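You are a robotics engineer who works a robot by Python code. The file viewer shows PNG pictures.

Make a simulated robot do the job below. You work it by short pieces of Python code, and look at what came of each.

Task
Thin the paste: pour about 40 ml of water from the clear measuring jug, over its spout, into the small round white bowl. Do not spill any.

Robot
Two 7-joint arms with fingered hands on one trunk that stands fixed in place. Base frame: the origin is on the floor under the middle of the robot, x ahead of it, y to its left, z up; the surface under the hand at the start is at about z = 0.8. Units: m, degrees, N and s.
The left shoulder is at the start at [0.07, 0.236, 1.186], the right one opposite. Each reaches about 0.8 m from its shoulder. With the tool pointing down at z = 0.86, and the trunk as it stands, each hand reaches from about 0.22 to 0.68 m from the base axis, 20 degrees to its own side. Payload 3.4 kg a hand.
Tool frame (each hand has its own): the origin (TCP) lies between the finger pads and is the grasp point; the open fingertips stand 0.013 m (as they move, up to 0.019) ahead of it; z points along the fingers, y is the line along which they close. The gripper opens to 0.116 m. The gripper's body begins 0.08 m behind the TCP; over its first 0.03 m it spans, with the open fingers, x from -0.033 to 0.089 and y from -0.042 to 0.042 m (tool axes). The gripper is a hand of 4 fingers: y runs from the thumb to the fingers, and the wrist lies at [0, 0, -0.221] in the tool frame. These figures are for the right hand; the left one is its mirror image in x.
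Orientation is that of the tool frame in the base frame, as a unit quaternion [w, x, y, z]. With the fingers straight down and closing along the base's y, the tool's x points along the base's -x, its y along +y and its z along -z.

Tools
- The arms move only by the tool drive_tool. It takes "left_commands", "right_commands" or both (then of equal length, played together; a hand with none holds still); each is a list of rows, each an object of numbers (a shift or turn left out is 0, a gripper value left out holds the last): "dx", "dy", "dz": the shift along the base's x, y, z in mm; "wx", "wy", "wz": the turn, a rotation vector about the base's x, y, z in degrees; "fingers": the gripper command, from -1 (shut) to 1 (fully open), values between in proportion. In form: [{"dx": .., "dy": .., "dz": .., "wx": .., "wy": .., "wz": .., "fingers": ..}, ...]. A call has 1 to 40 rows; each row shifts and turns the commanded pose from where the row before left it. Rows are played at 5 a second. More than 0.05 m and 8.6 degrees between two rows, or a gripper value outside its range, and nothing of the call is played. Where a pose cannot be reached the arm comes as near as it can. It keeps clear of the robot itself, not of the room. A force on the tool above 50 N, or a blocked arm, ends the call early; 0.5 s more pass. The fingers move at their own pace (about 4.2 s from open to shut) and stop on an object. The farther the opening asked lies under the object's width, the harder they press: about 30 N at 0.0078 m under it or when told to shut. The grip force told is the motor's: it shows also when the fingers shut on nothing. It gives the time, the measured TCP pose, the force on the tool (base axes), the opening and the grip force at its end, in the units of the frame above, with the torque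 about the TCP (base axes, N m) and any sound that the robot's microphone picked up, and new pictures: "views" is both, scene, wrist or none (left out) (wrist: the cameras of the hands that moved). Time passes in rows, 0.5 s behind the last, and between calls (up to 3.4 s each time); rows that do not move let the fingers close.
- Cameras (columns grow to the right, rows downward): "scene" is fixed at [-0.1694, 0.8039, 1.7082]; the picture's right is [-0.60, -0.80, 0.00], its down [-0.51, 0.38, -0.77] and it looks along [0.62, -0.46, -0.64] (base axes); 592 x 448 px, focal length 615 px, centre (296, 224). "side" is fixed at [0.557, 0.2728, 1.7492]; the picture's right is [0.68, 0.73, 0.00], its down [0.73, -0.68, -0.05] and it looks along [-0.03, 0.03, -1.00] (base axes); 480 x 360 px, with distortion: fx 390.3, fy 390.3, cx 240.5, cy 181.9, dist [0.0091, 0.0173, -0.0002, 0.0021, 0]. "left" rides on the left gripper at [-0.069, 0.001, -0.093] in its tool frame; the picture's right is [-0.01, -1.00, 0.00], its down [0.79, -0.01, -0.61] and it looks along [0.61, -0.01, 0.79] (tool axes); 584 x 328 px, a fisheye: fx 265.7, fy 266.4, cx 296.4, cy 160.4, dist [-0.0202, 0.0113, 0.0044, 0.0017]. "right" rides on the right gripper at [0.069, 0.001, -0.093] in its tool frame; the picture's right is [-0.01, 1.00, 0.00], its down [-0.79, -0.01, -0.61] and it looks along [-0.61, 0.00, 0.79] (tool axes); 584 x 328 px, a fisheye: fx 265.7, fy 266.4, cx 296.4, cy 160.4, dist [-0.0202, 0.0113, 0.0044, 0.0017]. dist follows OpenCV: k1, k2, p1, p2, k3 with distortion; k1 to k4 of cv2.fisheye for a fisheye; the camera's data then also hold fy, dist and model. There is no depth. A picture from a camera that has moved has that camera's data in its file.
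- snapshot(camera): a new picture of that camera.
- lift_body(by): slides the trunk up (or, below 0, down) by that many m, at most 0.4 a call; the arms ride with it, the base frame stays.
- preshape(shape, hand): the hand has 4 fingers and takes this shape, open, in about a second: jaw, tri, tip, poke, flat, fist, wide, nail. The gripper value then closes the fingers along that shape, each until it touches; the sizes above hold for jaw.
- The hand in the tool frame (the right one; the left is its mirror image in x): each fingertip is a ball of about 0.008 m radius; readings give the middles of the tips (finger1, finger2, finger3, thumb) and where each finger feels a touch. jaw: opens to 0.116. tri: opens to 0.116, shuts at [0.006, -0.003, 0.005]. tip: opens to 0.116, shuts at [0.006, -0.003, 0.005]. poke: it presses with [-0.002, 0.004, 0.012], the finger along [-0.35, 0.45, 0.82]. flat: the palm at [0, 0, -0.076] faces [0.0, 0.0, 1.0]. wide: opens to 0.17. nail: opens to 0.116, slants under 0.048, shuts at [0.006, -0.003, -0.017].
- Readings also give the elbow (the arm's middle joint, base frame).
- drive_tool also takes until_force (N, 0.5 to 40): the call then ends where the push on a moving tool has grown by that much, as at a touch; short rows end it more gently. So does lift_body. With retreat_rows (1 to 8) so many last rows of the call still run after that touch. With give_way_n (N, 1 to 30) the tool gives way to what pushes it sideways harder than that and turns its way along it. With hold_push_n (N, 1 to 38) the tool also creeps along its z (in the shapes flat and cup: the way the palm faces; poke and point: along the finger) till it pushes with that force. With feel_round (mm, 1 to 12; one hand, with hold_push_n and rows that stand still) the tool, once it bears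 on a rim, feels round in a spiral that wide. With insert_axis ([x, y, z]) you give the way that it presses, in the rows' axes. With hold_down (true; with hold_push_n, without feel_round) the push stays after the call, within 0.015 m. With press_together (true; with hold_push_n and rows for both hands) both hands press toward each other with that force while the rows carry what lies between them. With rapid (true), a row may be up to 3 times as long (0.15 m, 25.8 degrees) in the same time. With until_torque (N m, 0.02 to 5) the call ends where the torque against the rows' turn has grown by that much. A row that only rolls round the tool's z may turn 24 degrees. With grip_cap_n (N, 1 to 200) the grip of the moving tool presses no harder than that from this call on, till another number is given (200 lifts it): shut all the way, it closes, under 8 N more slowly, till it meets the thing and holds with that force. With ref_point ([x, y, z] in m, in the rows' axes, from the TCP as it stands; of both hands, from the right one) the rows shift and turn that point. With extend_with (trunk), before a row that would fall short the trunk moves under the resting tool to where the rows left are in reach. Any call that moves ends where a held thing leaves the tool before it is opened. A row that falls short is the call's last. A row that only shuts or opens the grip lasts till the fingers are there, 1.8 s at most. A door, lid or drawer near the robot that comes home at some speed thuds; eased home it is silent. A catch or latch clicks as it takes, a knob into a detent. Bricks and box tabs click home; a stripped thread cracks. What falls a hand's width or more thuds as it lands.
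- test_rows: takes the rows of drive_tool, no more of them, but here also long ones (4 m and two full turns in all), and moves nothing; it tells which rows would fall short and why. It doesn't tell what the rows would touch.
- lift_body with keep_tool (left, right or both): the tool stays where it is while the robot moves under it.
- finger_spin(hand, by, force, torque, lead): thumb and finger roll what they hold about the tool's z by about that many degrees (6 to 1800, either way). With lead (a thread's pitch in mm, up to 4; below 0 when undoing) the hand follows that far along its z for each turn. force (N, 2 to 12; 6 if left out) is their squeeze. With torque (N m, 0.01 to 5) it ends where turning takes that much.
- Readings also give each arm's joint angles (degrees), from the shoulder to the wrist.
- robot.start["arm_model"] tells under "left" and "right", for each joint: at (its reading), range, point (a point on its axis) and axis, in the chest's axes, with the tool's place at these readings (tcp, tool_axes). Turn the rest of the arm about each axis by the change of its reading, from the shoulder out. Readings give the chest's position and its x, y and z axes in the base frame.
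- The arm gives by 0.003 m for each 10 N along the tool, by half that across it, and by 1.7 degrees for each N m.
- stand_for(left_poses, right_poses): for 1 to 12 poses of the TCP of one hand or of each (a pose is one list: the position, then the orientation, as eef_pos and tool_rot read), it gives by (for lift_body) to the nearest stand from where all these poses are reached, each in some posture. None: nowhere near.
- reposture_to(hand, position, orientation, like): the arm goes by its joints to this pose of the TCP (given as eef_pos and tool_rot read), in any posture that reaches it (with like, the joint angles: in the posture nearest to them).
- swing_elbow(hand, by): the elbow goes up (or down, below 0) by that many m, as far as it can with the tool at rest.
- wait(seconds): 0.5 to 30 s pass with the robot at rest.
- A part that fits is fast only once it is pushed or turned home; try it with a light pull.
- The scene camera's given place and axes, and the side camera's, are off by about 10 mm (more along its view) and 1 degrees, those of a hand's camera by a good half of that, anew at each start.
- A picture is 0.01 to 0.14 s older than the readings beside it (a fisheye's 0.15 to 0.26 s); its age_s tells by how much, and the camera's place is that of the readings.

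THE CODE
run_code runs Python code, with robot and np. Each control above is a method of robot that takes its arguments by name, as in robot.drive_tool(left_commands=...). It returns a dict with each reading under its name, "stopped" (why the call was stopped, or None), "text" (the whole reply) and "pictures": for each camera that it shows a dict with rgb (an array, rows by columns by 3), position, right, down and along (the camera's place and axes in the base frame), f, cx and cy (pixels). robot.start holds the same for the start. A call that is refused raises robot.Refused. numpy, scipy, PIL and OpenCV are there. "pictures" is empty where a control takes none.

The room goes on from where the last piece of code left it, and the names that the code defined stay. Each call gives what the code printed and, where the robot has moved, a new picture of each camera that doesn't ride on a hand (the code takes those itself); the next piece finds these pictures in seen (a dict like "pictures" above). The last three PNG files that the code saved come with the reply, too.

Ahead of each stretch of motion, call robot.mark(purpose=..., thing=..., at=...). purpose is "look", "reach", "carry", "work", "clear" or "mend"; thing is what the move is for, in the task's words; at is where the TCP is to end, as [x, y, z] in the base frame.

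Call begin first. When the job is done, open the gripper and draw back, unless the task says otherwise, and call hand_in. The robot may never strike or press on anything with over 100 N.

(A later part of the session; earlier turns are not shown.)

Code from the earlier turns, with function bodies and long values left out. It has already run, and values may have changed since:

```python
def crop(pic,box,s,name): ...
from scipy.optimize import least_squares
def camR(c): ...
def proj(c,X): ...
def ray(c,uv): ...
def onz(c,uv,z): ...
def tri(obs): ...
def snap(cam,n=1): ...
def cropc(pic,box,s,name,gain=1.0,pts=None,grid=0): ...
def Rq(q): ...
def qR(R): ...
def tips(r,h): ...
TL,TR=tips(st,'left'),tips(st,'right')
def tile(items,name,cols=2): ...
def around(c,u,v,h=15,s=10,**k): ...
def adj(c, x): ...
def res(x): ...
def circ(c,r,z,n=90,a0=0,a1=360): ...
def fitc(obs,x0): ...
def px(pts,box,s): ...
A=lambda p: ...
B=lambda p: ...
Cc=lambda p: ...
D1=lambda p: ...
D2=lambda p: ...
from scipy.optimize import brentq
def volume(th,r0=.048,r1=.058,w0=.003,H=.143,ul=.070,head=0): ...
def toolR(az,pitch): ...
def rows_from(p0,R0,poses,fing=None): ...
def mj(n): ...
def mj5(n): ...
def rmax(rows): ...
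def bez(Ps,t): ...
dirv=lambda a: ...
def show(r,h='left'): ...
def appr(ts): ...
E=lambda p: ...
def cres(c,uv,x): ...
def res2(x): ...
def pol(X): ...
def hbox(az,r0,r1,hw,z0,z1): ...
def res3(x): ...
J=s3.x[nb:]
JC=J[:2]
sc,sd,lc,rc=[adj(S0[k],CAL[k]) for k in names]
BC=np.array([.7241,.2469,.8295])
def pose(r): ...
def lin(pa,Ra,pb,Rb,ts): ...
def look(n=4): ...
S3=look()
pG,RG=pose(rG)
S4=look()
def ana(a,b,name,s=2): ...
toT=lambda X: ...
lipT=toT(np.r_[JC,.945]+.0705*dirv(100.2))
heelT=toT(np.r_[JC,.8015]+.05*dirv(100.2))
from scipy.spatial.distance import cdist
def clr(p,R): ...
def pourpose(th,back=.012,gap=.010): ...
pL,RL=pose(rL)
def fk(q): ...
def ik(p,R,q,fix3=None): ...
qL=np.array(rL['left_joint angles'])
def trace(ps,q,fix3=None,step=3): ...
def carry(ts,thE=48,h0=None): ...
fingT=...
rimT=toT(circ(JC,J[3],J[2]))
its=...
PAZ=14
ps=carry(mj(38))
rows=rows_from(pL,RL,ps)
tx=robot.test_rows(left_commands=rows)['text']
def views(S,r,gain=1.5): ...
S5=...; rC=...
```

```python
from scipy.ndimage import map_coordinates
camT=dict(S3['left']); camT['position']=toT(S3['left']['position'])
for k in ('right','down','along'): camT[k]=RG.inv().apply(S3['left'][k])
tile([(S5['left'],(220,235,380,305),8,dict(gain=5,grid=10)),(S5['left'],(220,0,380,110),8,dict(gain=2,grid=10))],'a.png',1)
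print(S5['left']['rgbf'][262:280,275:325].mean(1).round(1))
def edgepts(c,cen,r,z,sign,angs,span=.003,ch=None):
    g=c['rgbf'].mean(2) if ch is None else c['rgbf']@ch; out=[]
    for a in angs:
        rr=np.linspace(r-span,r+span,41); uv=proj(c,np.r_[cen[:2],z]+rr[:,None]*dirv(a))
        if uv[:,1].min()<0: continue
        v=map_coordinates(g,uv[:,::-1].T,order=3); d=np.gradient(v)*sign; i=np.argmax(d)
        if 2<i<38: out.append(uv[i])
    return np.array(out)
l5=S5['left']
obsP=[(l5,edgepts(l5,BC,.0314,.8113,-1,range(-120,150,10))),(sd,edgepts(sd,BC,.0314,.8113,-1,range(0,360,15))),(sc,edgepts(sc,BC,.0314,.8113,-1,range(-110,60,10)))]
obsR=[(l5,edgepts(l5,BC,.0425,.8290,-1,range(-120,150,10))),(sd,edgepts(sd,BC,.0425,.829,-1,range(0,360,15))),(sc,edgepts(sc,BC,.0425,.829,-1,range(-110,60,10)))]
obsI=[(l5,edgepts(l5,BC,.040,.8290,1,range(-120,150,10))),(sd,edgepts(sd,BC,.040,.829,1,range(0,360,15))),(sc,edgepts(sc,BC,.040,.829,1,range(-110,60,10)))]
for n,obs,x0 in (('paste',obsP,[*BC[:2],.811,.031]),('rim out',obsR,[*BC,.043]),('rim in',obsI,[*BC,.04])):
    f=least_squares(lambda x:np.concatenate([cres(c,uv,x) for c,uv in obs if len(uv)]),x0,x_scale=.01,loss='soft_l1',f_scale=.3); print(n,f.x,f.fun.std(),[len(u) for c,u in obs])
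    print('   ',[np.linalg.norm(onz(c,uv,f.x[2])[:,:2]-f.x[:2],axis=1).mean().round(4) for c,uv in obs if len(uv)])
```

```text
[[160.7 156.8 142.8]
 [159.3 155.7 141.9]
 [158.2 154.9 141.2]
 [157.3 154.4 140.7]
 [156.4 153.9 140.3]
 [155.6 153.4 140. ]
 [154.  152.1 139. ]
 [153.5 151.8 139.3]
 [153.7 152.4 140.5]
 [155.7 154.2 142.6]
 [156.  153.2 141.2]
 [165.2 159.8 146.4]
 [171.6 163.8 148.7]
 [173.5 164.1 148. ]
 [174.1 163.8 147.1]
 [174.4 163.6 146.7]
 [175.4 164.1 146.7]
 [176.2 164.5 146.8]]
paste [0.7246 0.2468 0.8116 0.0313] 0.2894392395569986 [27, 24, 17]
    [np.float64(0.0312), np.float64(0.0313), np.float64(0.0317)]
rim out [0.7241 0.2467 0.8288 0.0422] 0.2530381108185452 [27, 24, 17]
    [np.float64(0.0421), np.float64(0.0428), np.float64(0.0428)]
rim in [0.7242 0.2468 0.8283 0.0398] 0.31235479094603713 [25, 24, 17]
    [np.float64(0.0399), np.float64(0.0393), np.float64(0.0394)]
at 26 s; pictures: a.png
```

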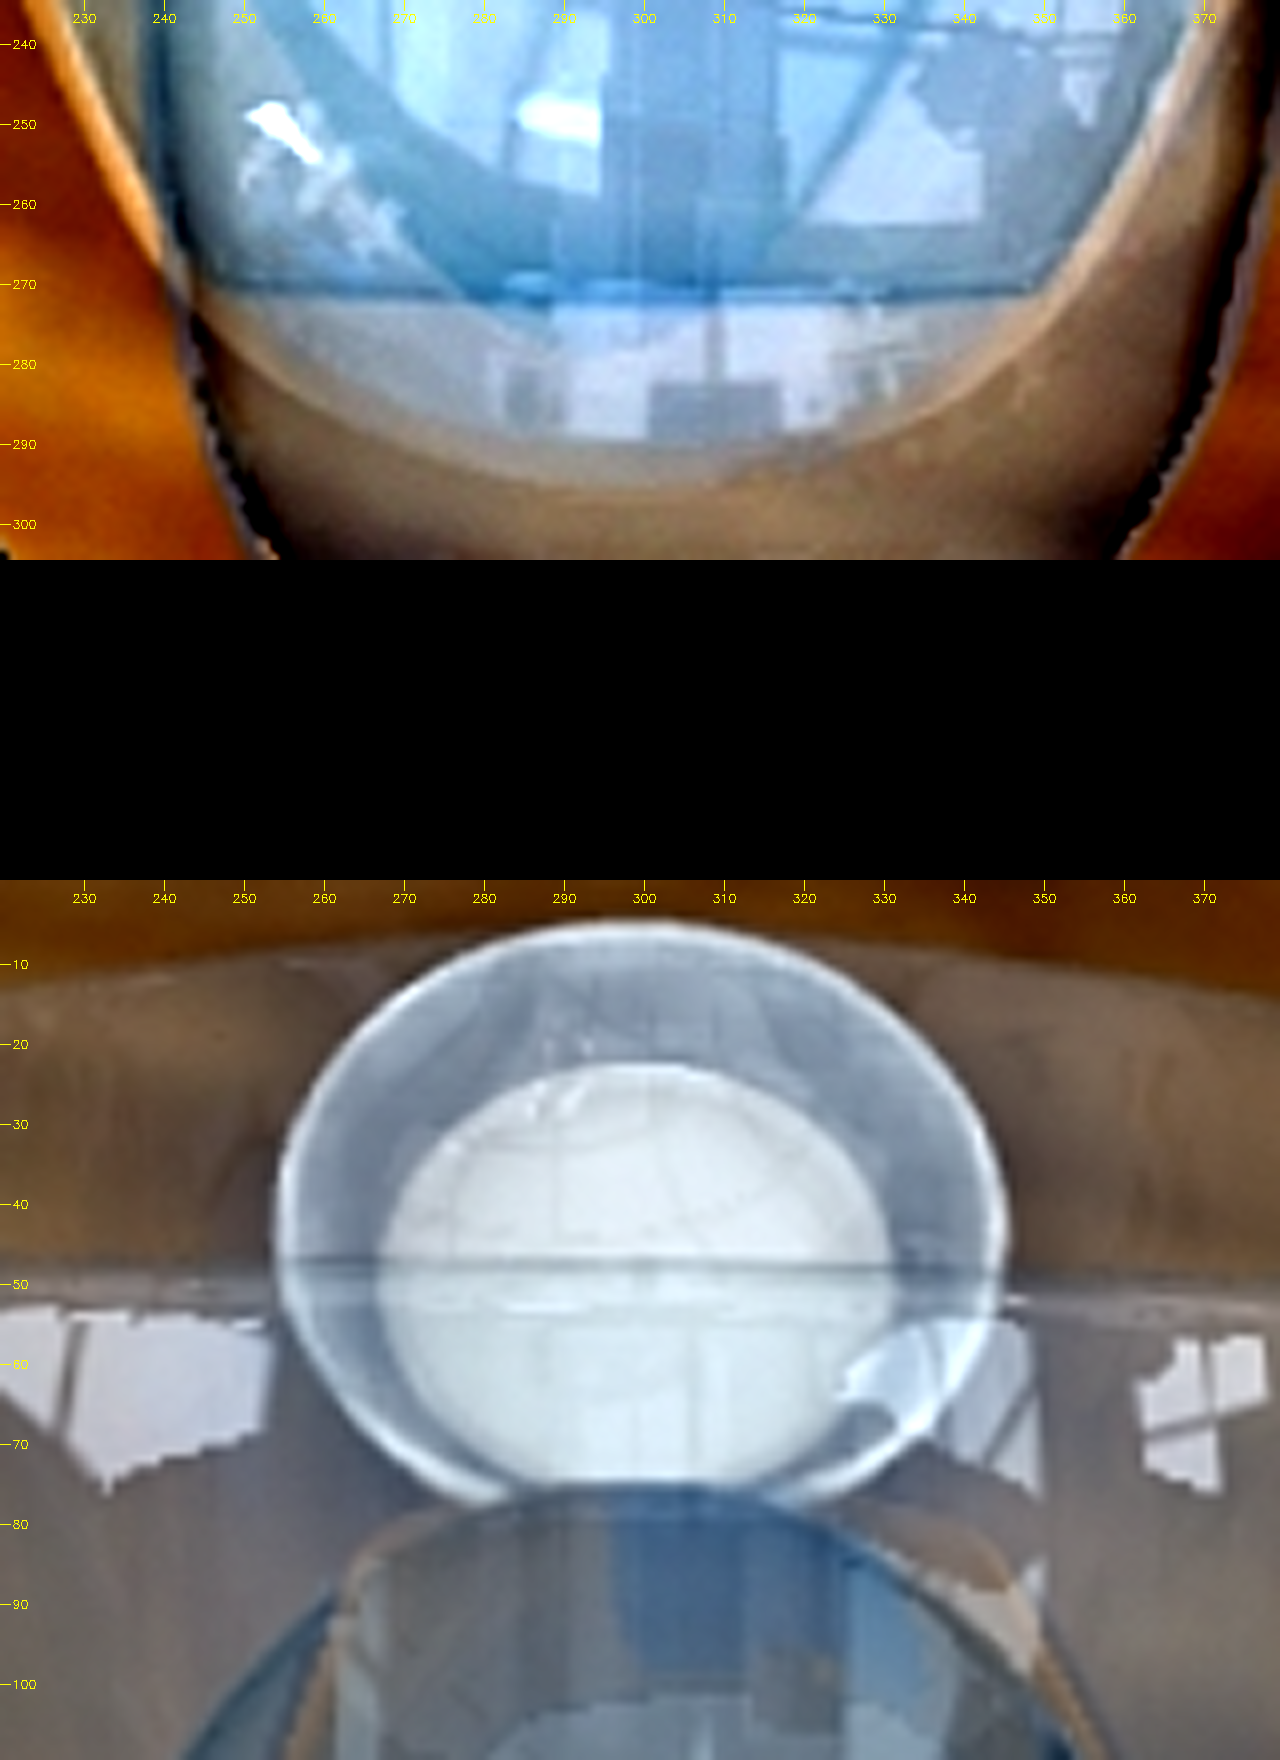

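```python
def jugvol(pt,n):
    # volume of the jug (in its grasp-time frame) below the plane through pt with normal n
    z=np.linspace(.804,.945,500); r=.0484+(z-.804)*.057; s=np.hypot(n[0],n[1])+1e-9
    d=np.clip((n[:2]@(JC-pt[:2])+n[2]*(z-pt[2]))/s/r,-1,1)
    return np.trapezoid(r*r*(np.arccos(d)-d*np.sqrt(1-d*d)),z)*1e6
def chord(S,lo=200,hi=283):
    c=S['left']; a=c['rgbf']; g=(a[...,0]-a[...,2])[:,265:335].mean(1); g2=a[:,265:335,0].mean(1)
    d=np.diff(g); i=lo+np.argmax(d[lo:hi]); d2=np.diff(g2); j=i-2+np.argmax(d2[i-2:i+3])
    w=np.clip(d2[j-1:j+2],0,None); v=j+.5+(w[2]-w[0])/w.sum()
    pt=onz(S3['left'],(300,v),.804)[0]; n=camR(S3['left']).T@(camR(c)@[0,0,1])
    return round(v,2),round(np.degrees(np.arccos(n[2])),2),round(jugvol(pt,n),1),'head mm',round(1000*n@(pt-(pG+RG.apply(lipT))),2)
print(chord(S5),jugvol(np.r_[JC,.844],np.array([0,0,1.])))
lipW=pG+RG.apply(lipT)
for th in range(53,62): n=-np.sin(np.radians(th))*dirv(100.3)+[0,0,np.cos(np.radians(th))]; print(th,round(jugvol(lipW,n)))
def tilt(r,th,n,hold=0,back=.012,gap=.010,ease=True):
    p,R=pose(r); pb,Rb=pourpose(th,back,gap)
    rows=rows_from(p,R,lin(p,R,pb,Rb,mj(n) if ease else np.arange(1,n+1)/n))+[dict(dz=0)]*hold
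    r=robot.drive_tool(left_commands=rows); p,R=pose(r)
    print('t',r['t'],r['stopped'],(R*toolR(0,0).inv()).as_euler('ZYX',degrees=True),'lip',p+R.apply(lipT),clr(p,R),r.get('left_mean force'),r['left_gripper_width'],[l for l in r['text'].split('\n') if 'sound' in l])
    return r
def pview(S):
    lv=[circ(BC,.0375,.8223,25)]
    tile([(S['left'],(210,0,390,110),7,dict(gain=1.8,grid=10,pts=[proj(S['left'],m) for m in lv]))],'a.png',1)
    tile([(S['scene'],(230,195,290,255),11,dict(gain=1.3,grid=10,pts=[proj(sc,m) for m in lv])),(S['side'],(250,225,310,285),11,dict(gain=1.3,grid=10,pts=[proj(sd,m) for m in lv]))],'b.png')
    cropc(S['left'],(140,0,460,310),3,'c.png',1.8,grid=20)
if chord(S5)[2]<325:
    robot.mark(purpose='work',thing='pour water from the clear measuring jug into the small round white bowl',at=pourpose(58)[0].tolist())
    r=tilt(rC,54.5,12,hold=14); S6=look(); print(chord(S6)); pview(S6); r6=r
```

```text
(np.float64(272.79), np.float64(47.53), np.float64(315.5), 'head mm', np.float64(-17.04)) 308.32214078929434
53 394
54 370
55 347
56 324
57 302
58 281
59 260
60 239
61 220
t 31.1 None [14.0403 54.2131  0.1635] lip [0.7142 0.242  0.8795] (np.float64(0.0093), np.float64(0.0358)) [-0.04, -0.09, -4.4] 0.1038 []
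(np.float64(257.07), np.float64(54.08), np.float64(286.5), 'head mm', np.float64(-6.85))
at 31 s; pictures: scene, side, a.png, b.png, c.png
```

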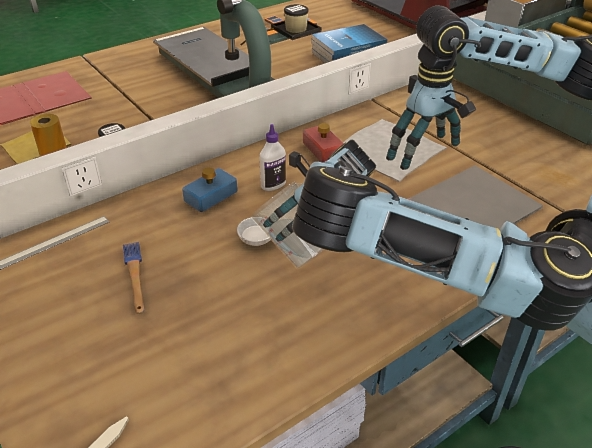

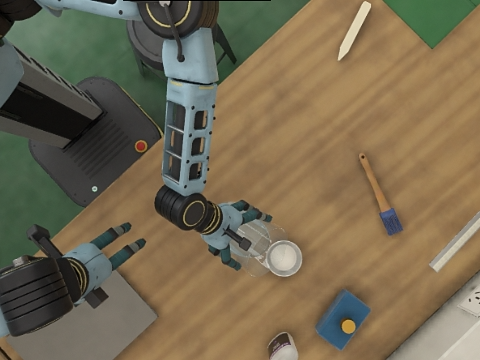

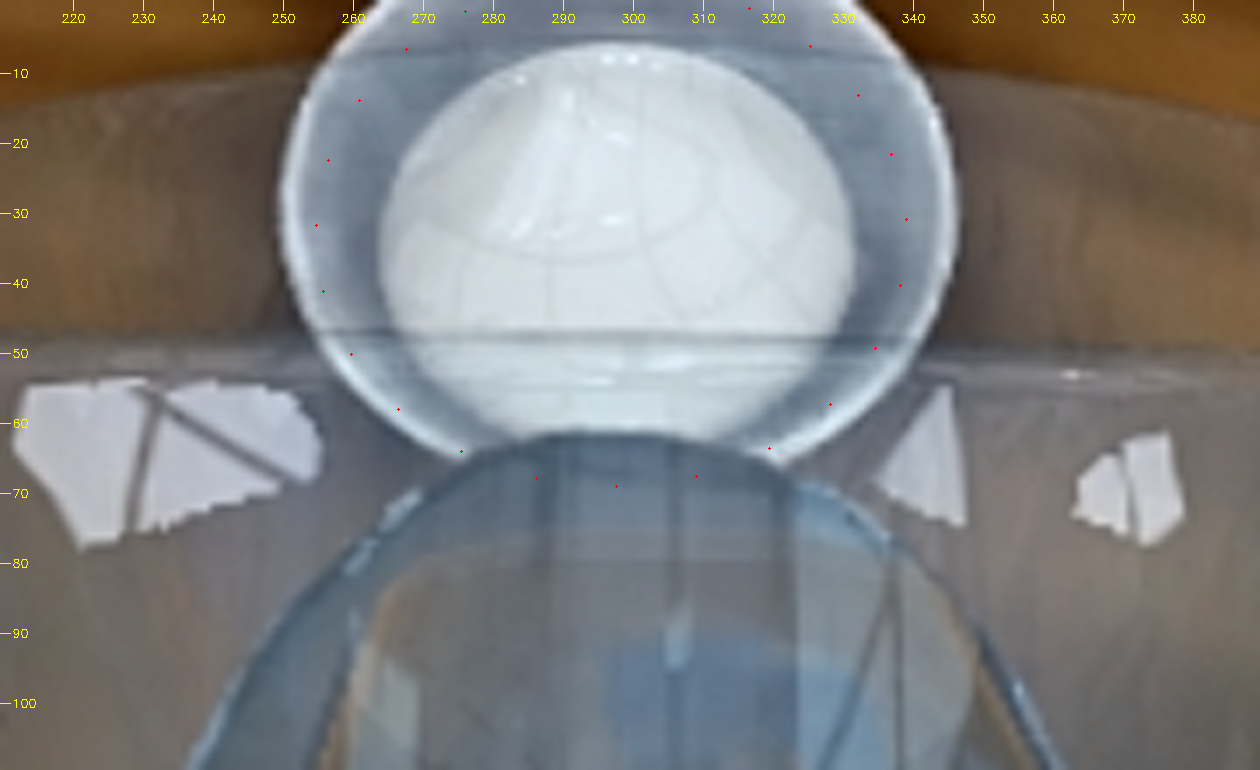

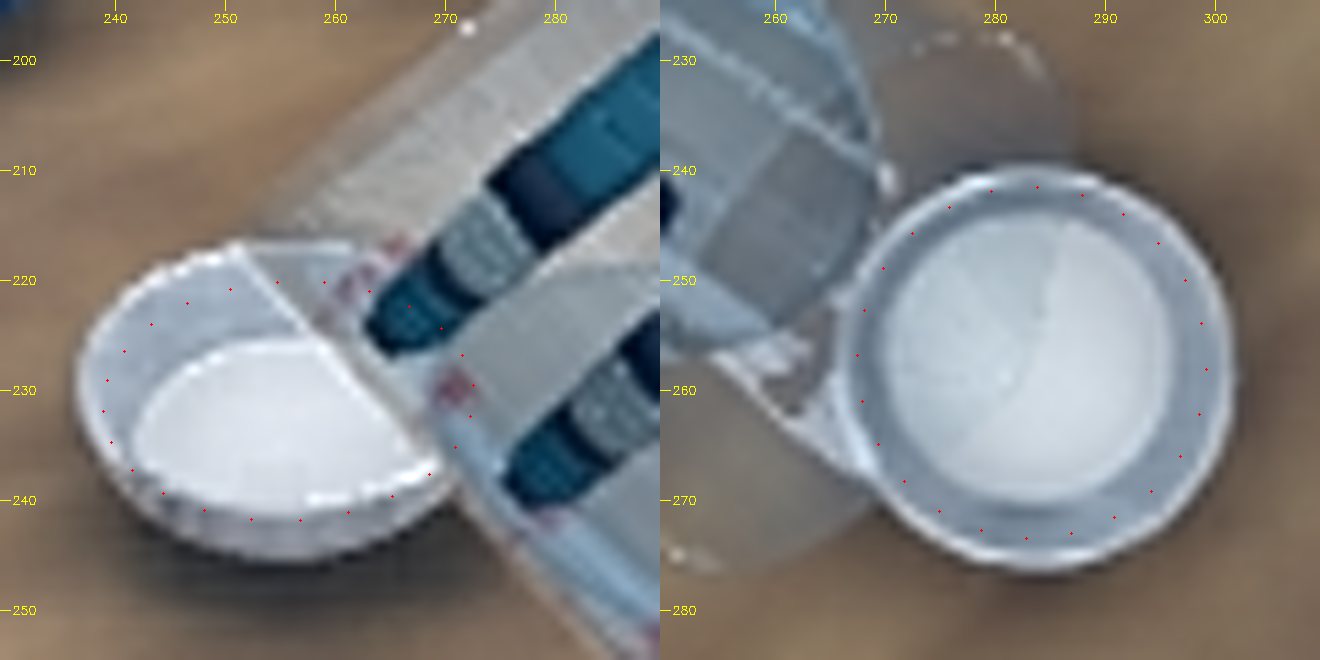

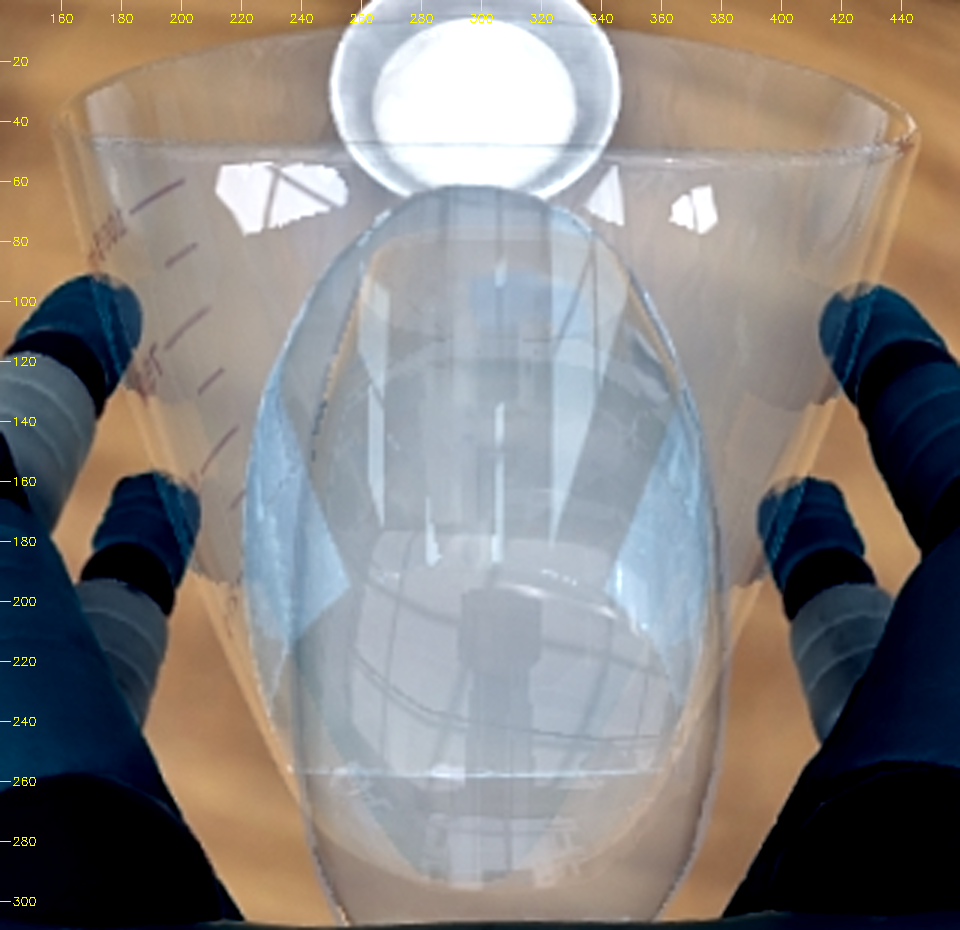

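```python
def wline(S,V):
    n=camR(S3['left']).T@(camR(S['left'])@[0,0,1]); h=brentq(lambda h:jugvol(lipW+n*h,n)-V,-.12,.03); pt=lipW+n*h; out=[]
    for a in range(0,360,4):
        b=np.r_[JC,.804]+.0484*dirv(a); d=.057*dirv(a)+[0,0,1]; t=n@(pt-b)/(n@d)
        if t>=0: out.append(b+t*d)
        else: m=np.r_[n[:2],0]; out.append(b+m*(n@(pt-b))/(n@m))
    return np.array(out),h
its=[];its2=[]
for S,rr in ((S5,rC),(S6,r6)):
    W,h=wline(S,308); print(h); p,R=pose(rr); Ww=p+R.apply(toT(W))
    its.append((S['left'],(205,40,395,300),4,dict(gain=2.5,grid=20,pts=[proj(S3['left'],W)])))
    its2+=[(S['side'],(220,205,300,280),7,dict(gain=1.8,pts=[proj(sd,Ww)])),(S['scene'],(245,195,325,270),7,dict(gain=1.8,pts=[proj(sc,Ww)]))]
tile(its,'a.png'); tile(its2,'b.png')
cropc(S6['left'],(220,235,380,305),8,'c.png',5,grid=10)
print(np.c_[np.arange(250,266),S6['left']['rgbf'][250:266,265:335].mean(1).round(1)])
```

```text
-0.017716037402601616
-0.004964879953456478
[[250.  168.1 162.6 148.1]
 [251.  168.8 163.  148.4]
 [252.  168.9 163.  148.2]
 [253.  168.9 162.8 147.9]
 [254.  169.1 162.8 148. ]
 [255.  170.4 164.3 149.9]
 [256.  172.5 167.2 153.4]
 [257.  175.4 171.4 158.4]
 [258.  179.3 175.4 162.4]
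 [259.  163.4 157.7 143.9]
 [260.  162.  154.6 139.6]
 [261.  162.5 154.4 139. ]
 [262.  161.6 153.4 137.6]
 [263.  159.3 151.  135.1]
 [264.  158.3 150.  133.8]
 [265.  158.2 149.9 133.6]]
at 31 s; pictures: a.png, b.png, c.png
```

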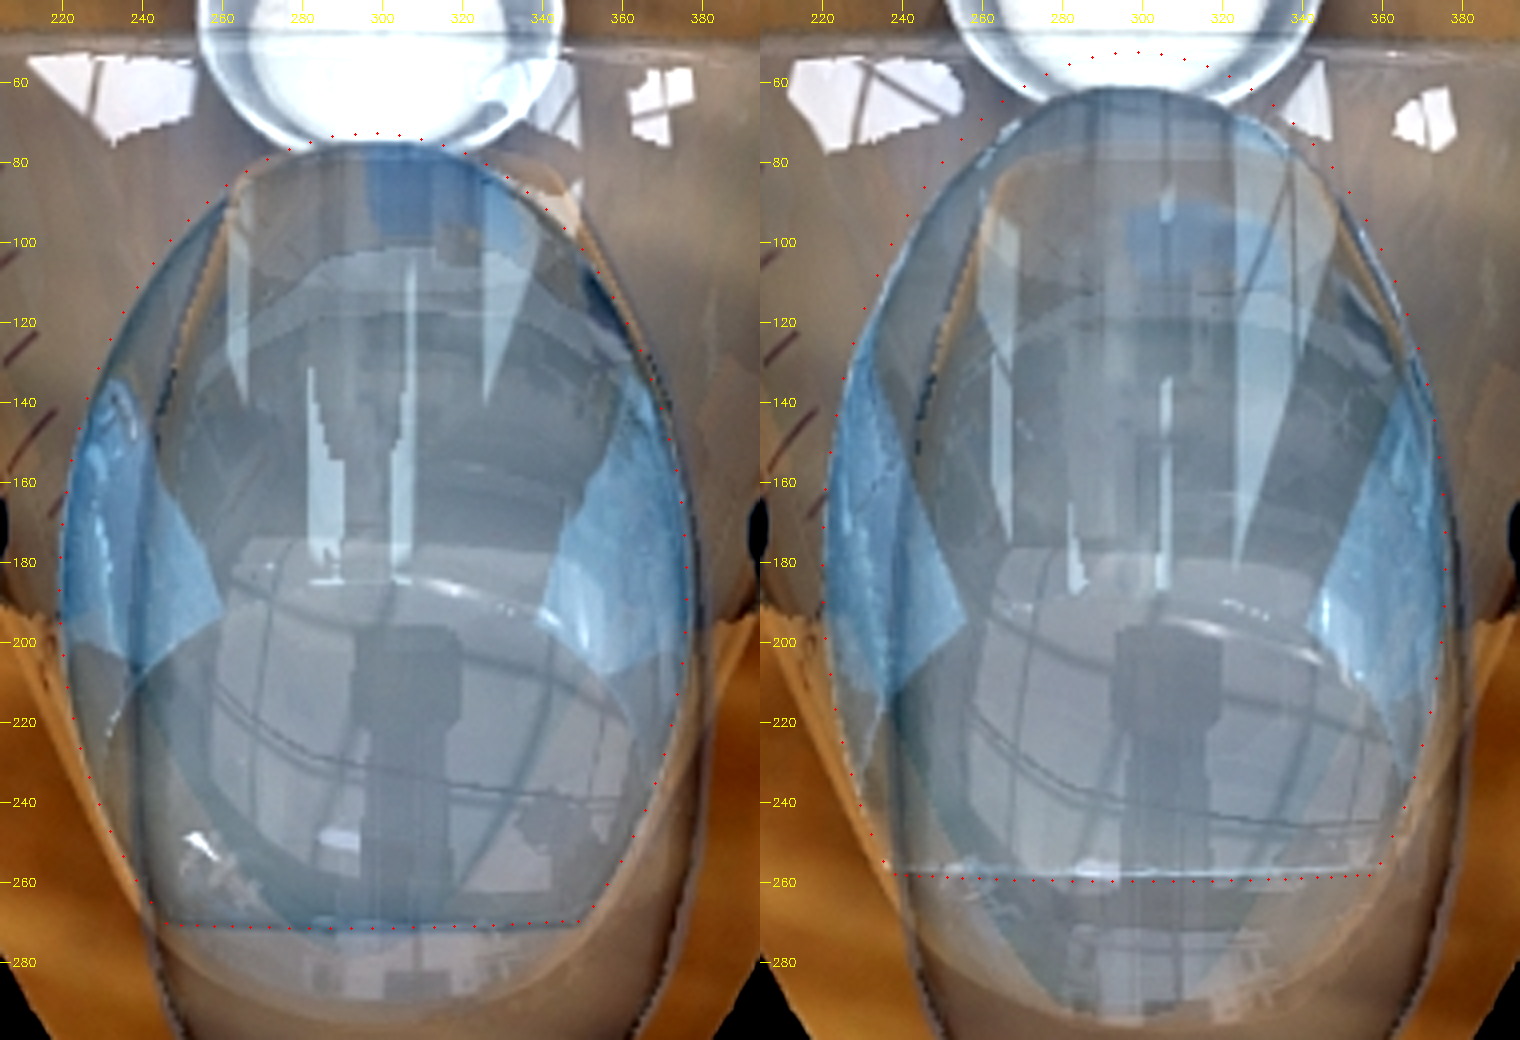

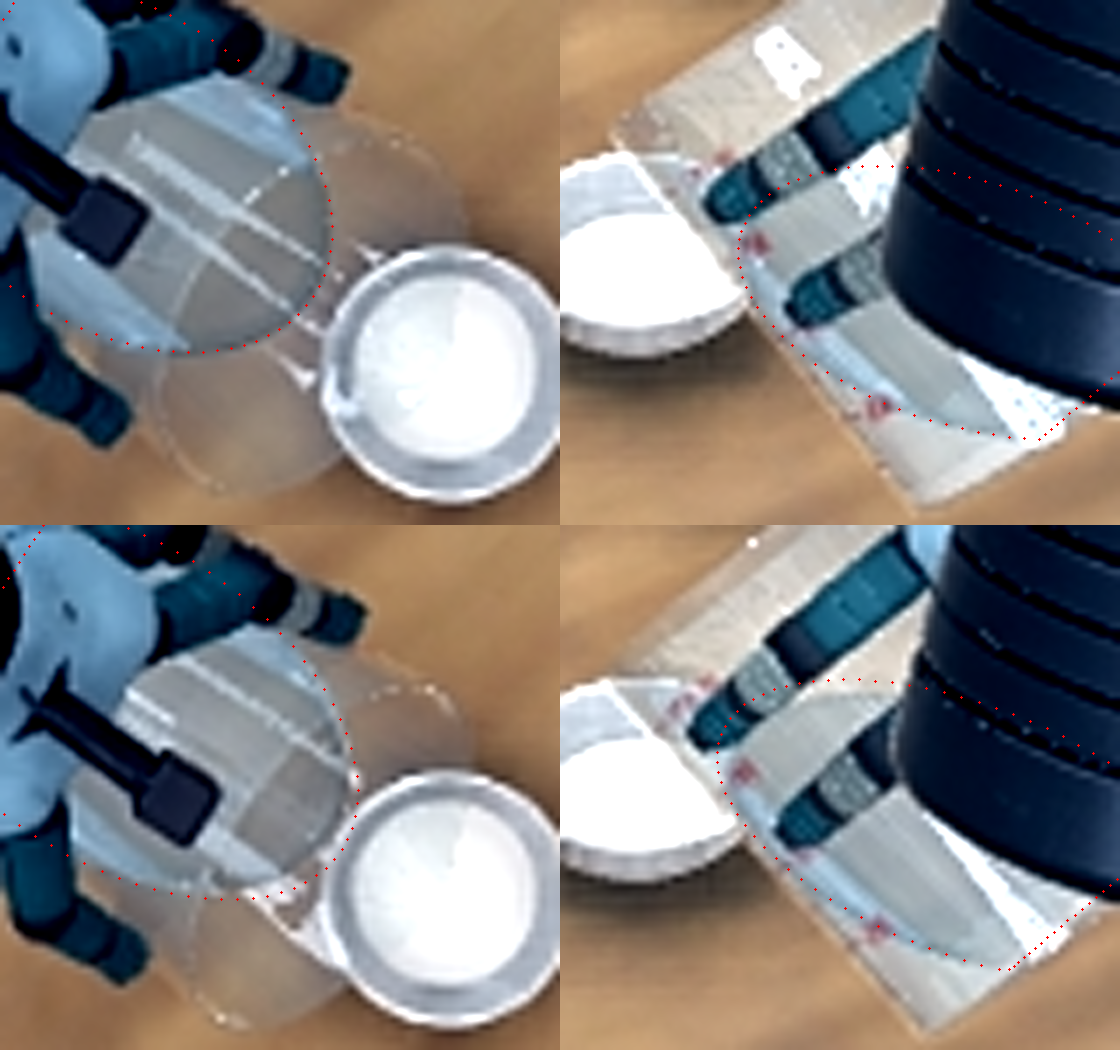

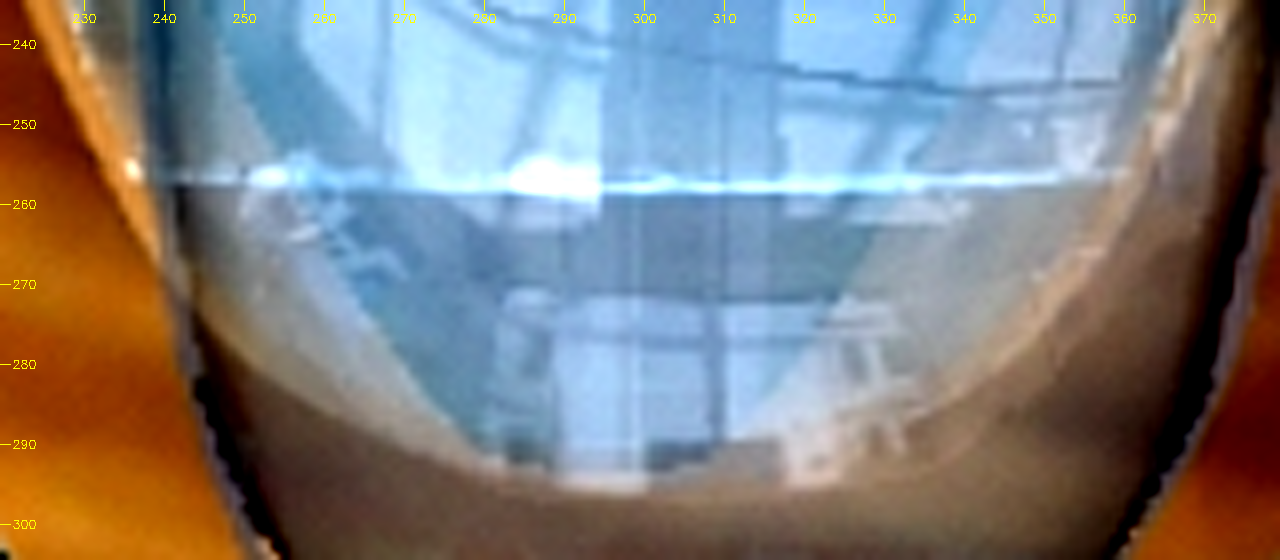

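```python
def dtilt(r,dth,n,hold=0):
    # turn about the spout, sinking so that the heel keeps its gap over the bench
    th=(pose(r)[1]*toolR(0,0).inv()).as_euler('ZYX',degrees=True)[1]
    pa,Ra=pourpose(th); pb,Rb=pourpose(th+dth)
    rows=rows_from(pa,Ra,lin(pa,Ra,pb,Rb,np.arange(1,n+1)/n))+[dict(dz=0)]*hold
    r=robot.drive_tool(left_commands=rows); p,R=pose(r)
    print('t',r['t'],r['stopped'],(R*toolR(0,0).inv()).as_euler('ZYX',degrees=True),'lip',p+R.apply(lipT),clr(p,R),r.get('left_mean force'),r['left_gripper_width'],[l for l in r['text'].split('\n') if 'sound' in l])
    return r
r=dtilt(r6,2.2,6,hold=7); S7=look(1); pview(S7); r7=r
```

```text
t 33.8 None [13.9801 56.7405  0.0713] lip [0.7134 0.2438 0.8759] (np.float64(0.0115), np.float64(0.0351)) [-0.04, -0.21, -4.53] 0.1038 []
at 34 s; pictures: scene, side, a.png, b.png, c.png
```

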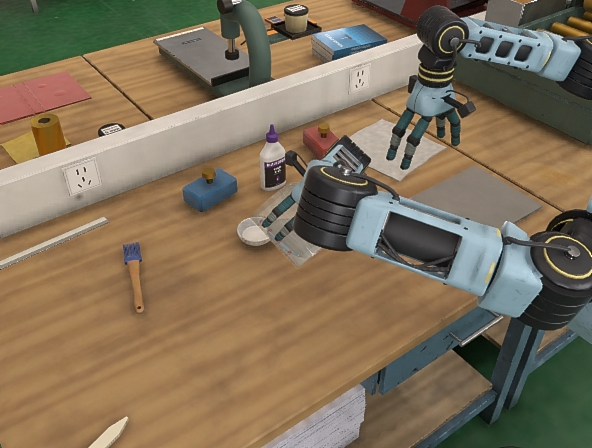

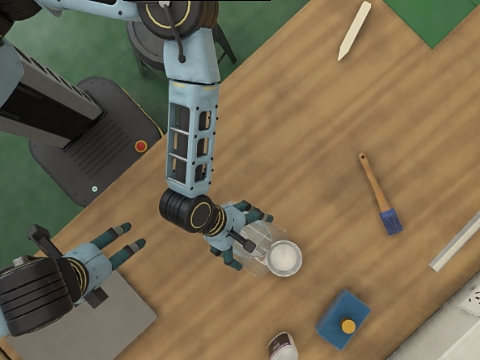

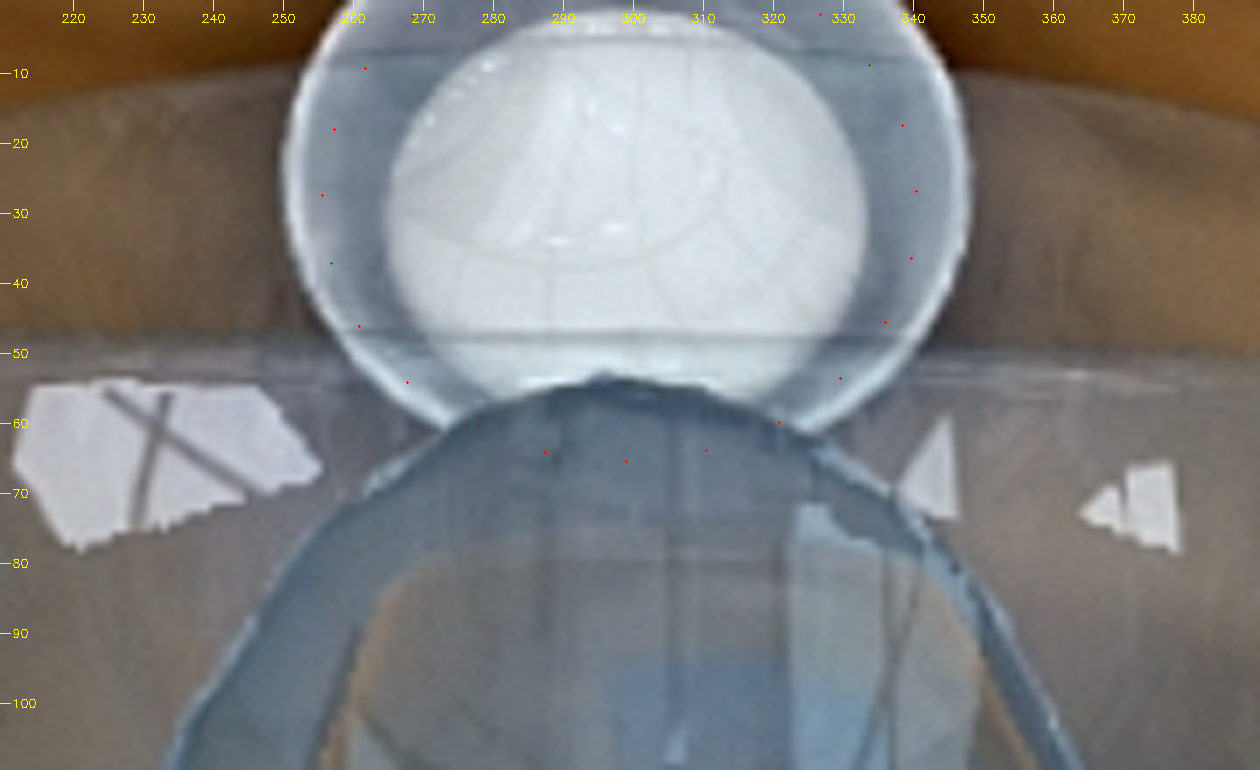

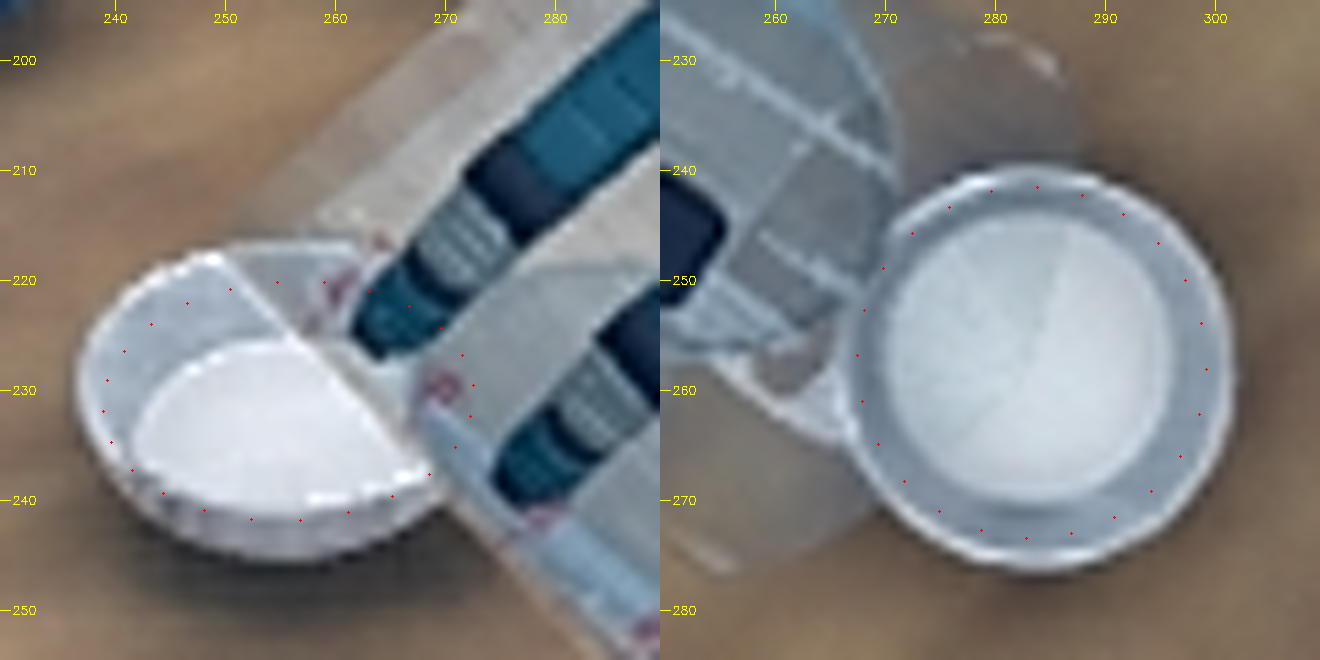

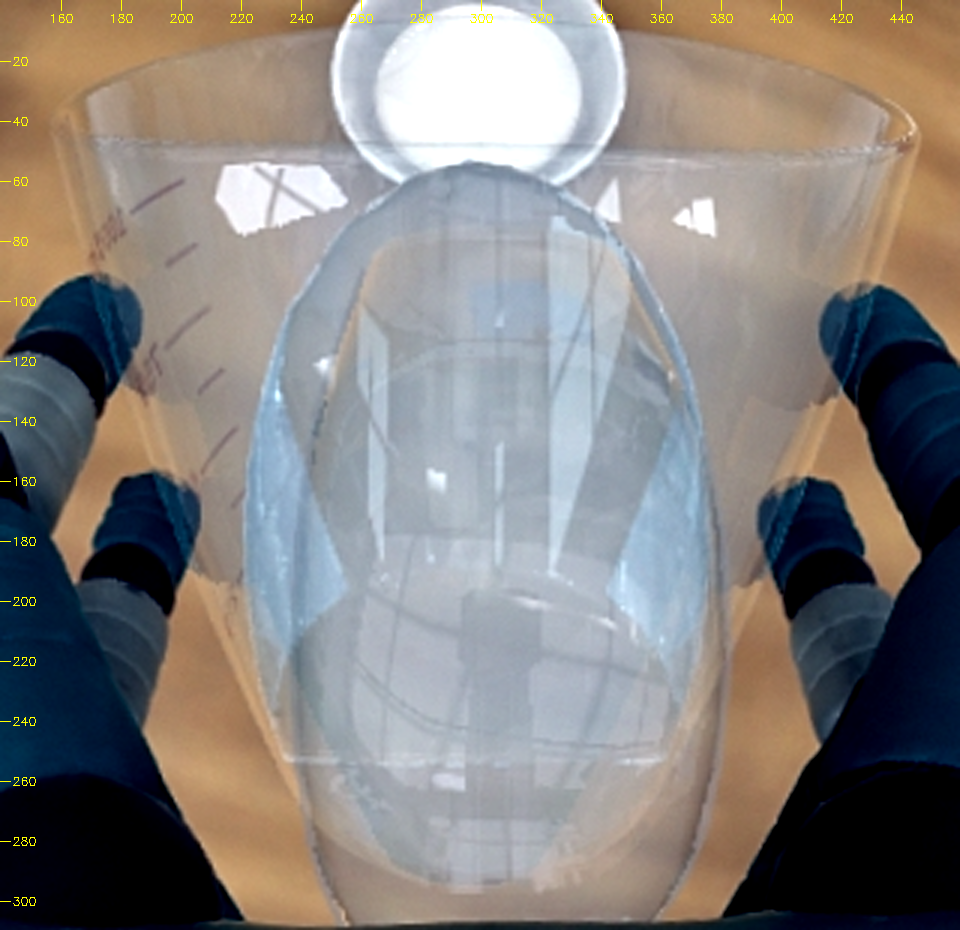

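```python
r=dtilt(r7,1.0,3,hold=6); S8=look(1); pview(S8); r8=r
```

```text
t 35.7 None [14.1568 57.3221  0.1438] lip [0.7138 0.2443 0.8734] (np.float64(0.0103), np.float64(0.0332)) [0.17, 0.04, -4.46] 0.1038 []
at 36 s; pictures: scene, side, a.png, b.png, c.png
```

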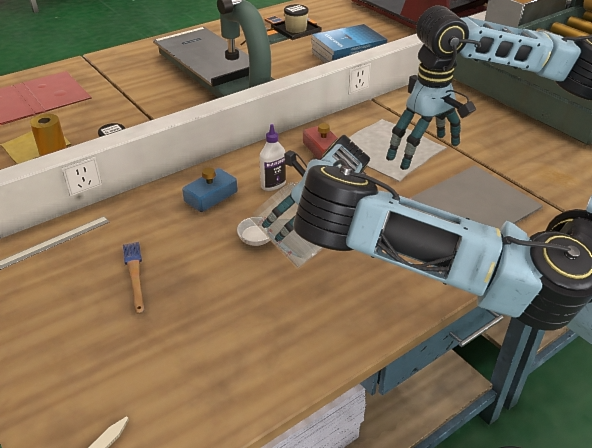

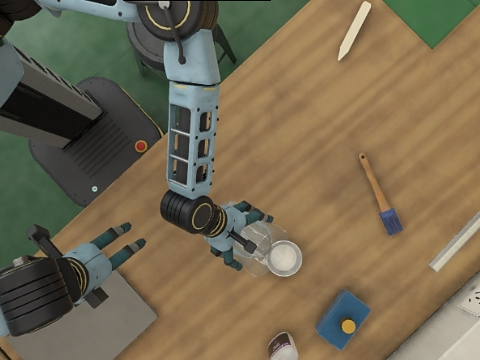

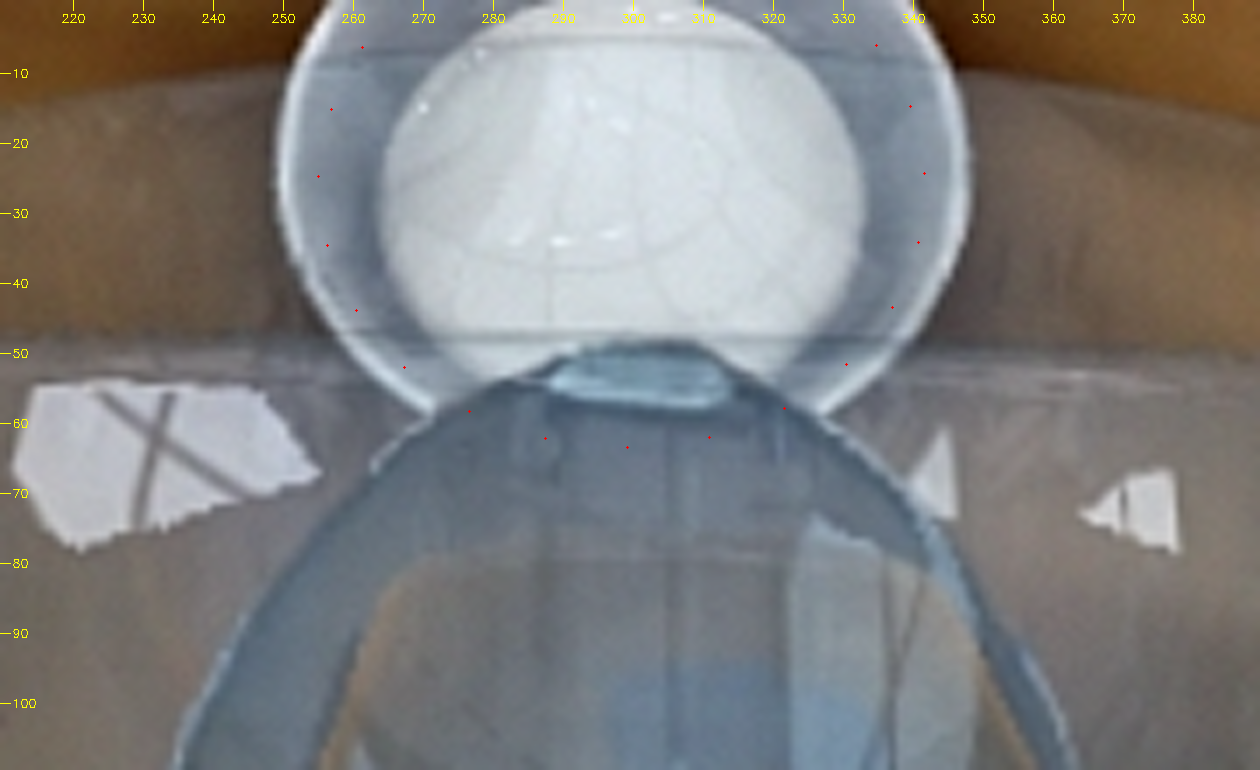

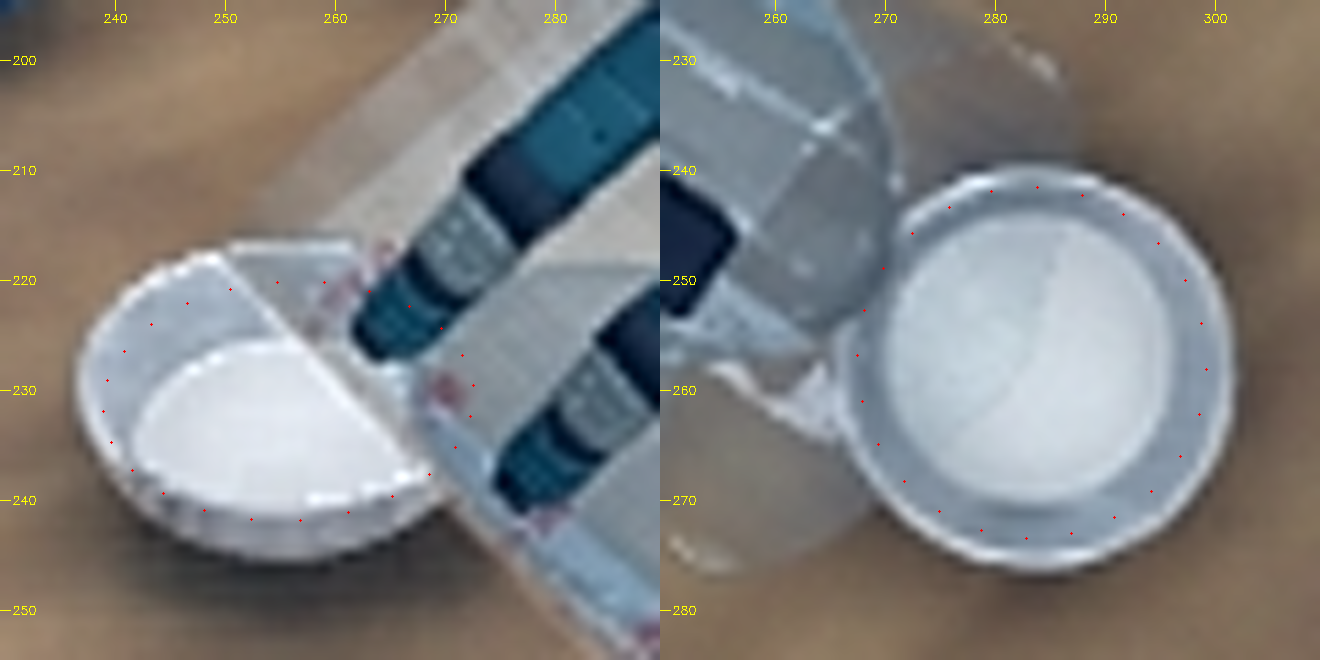

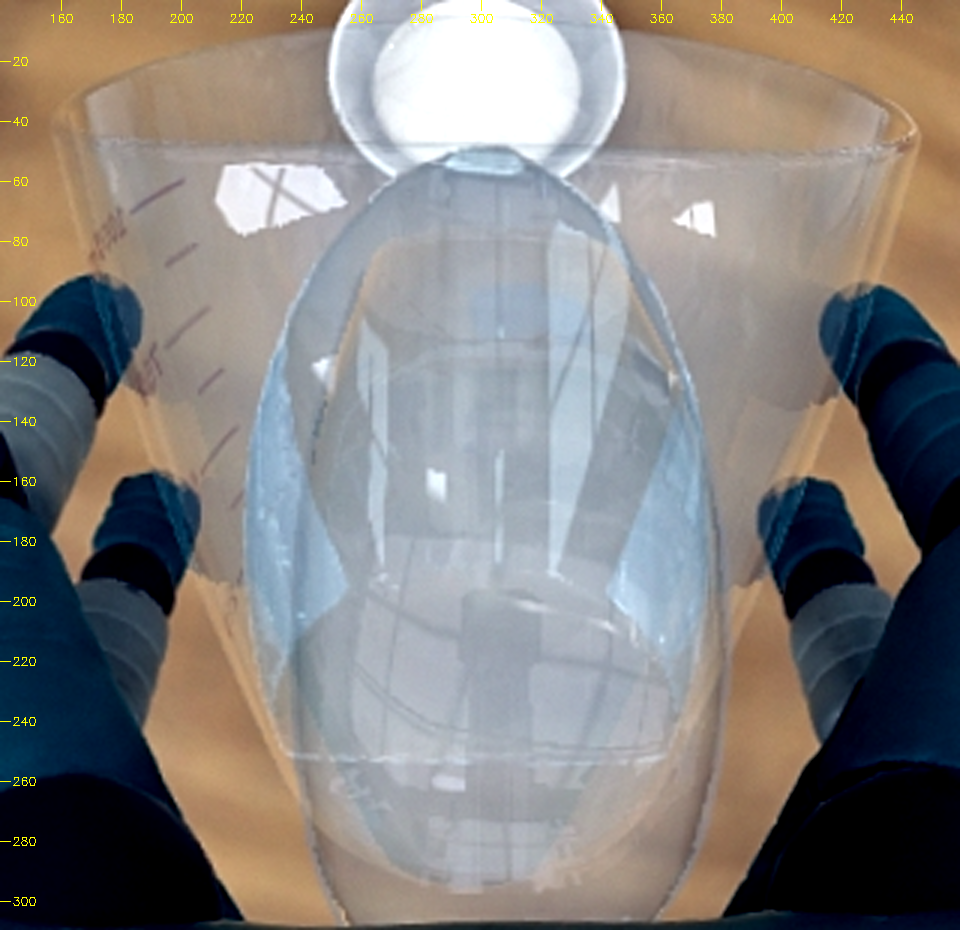

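```python
r=dtilt(r8,.8,3,hold=6); S9=look(1); pview(S9); r9=r
```

```text
t 37.6 None [13.9381 58.6735  0.1014] lip [0.7135 0.2452 0.8709] (np.float64(0.011), np.float64(0.0322)) [0.01, 0.14, -4.66] 0.1035 []
at 38 s; pictures: scene, side, a.png, b.png, c.png
```

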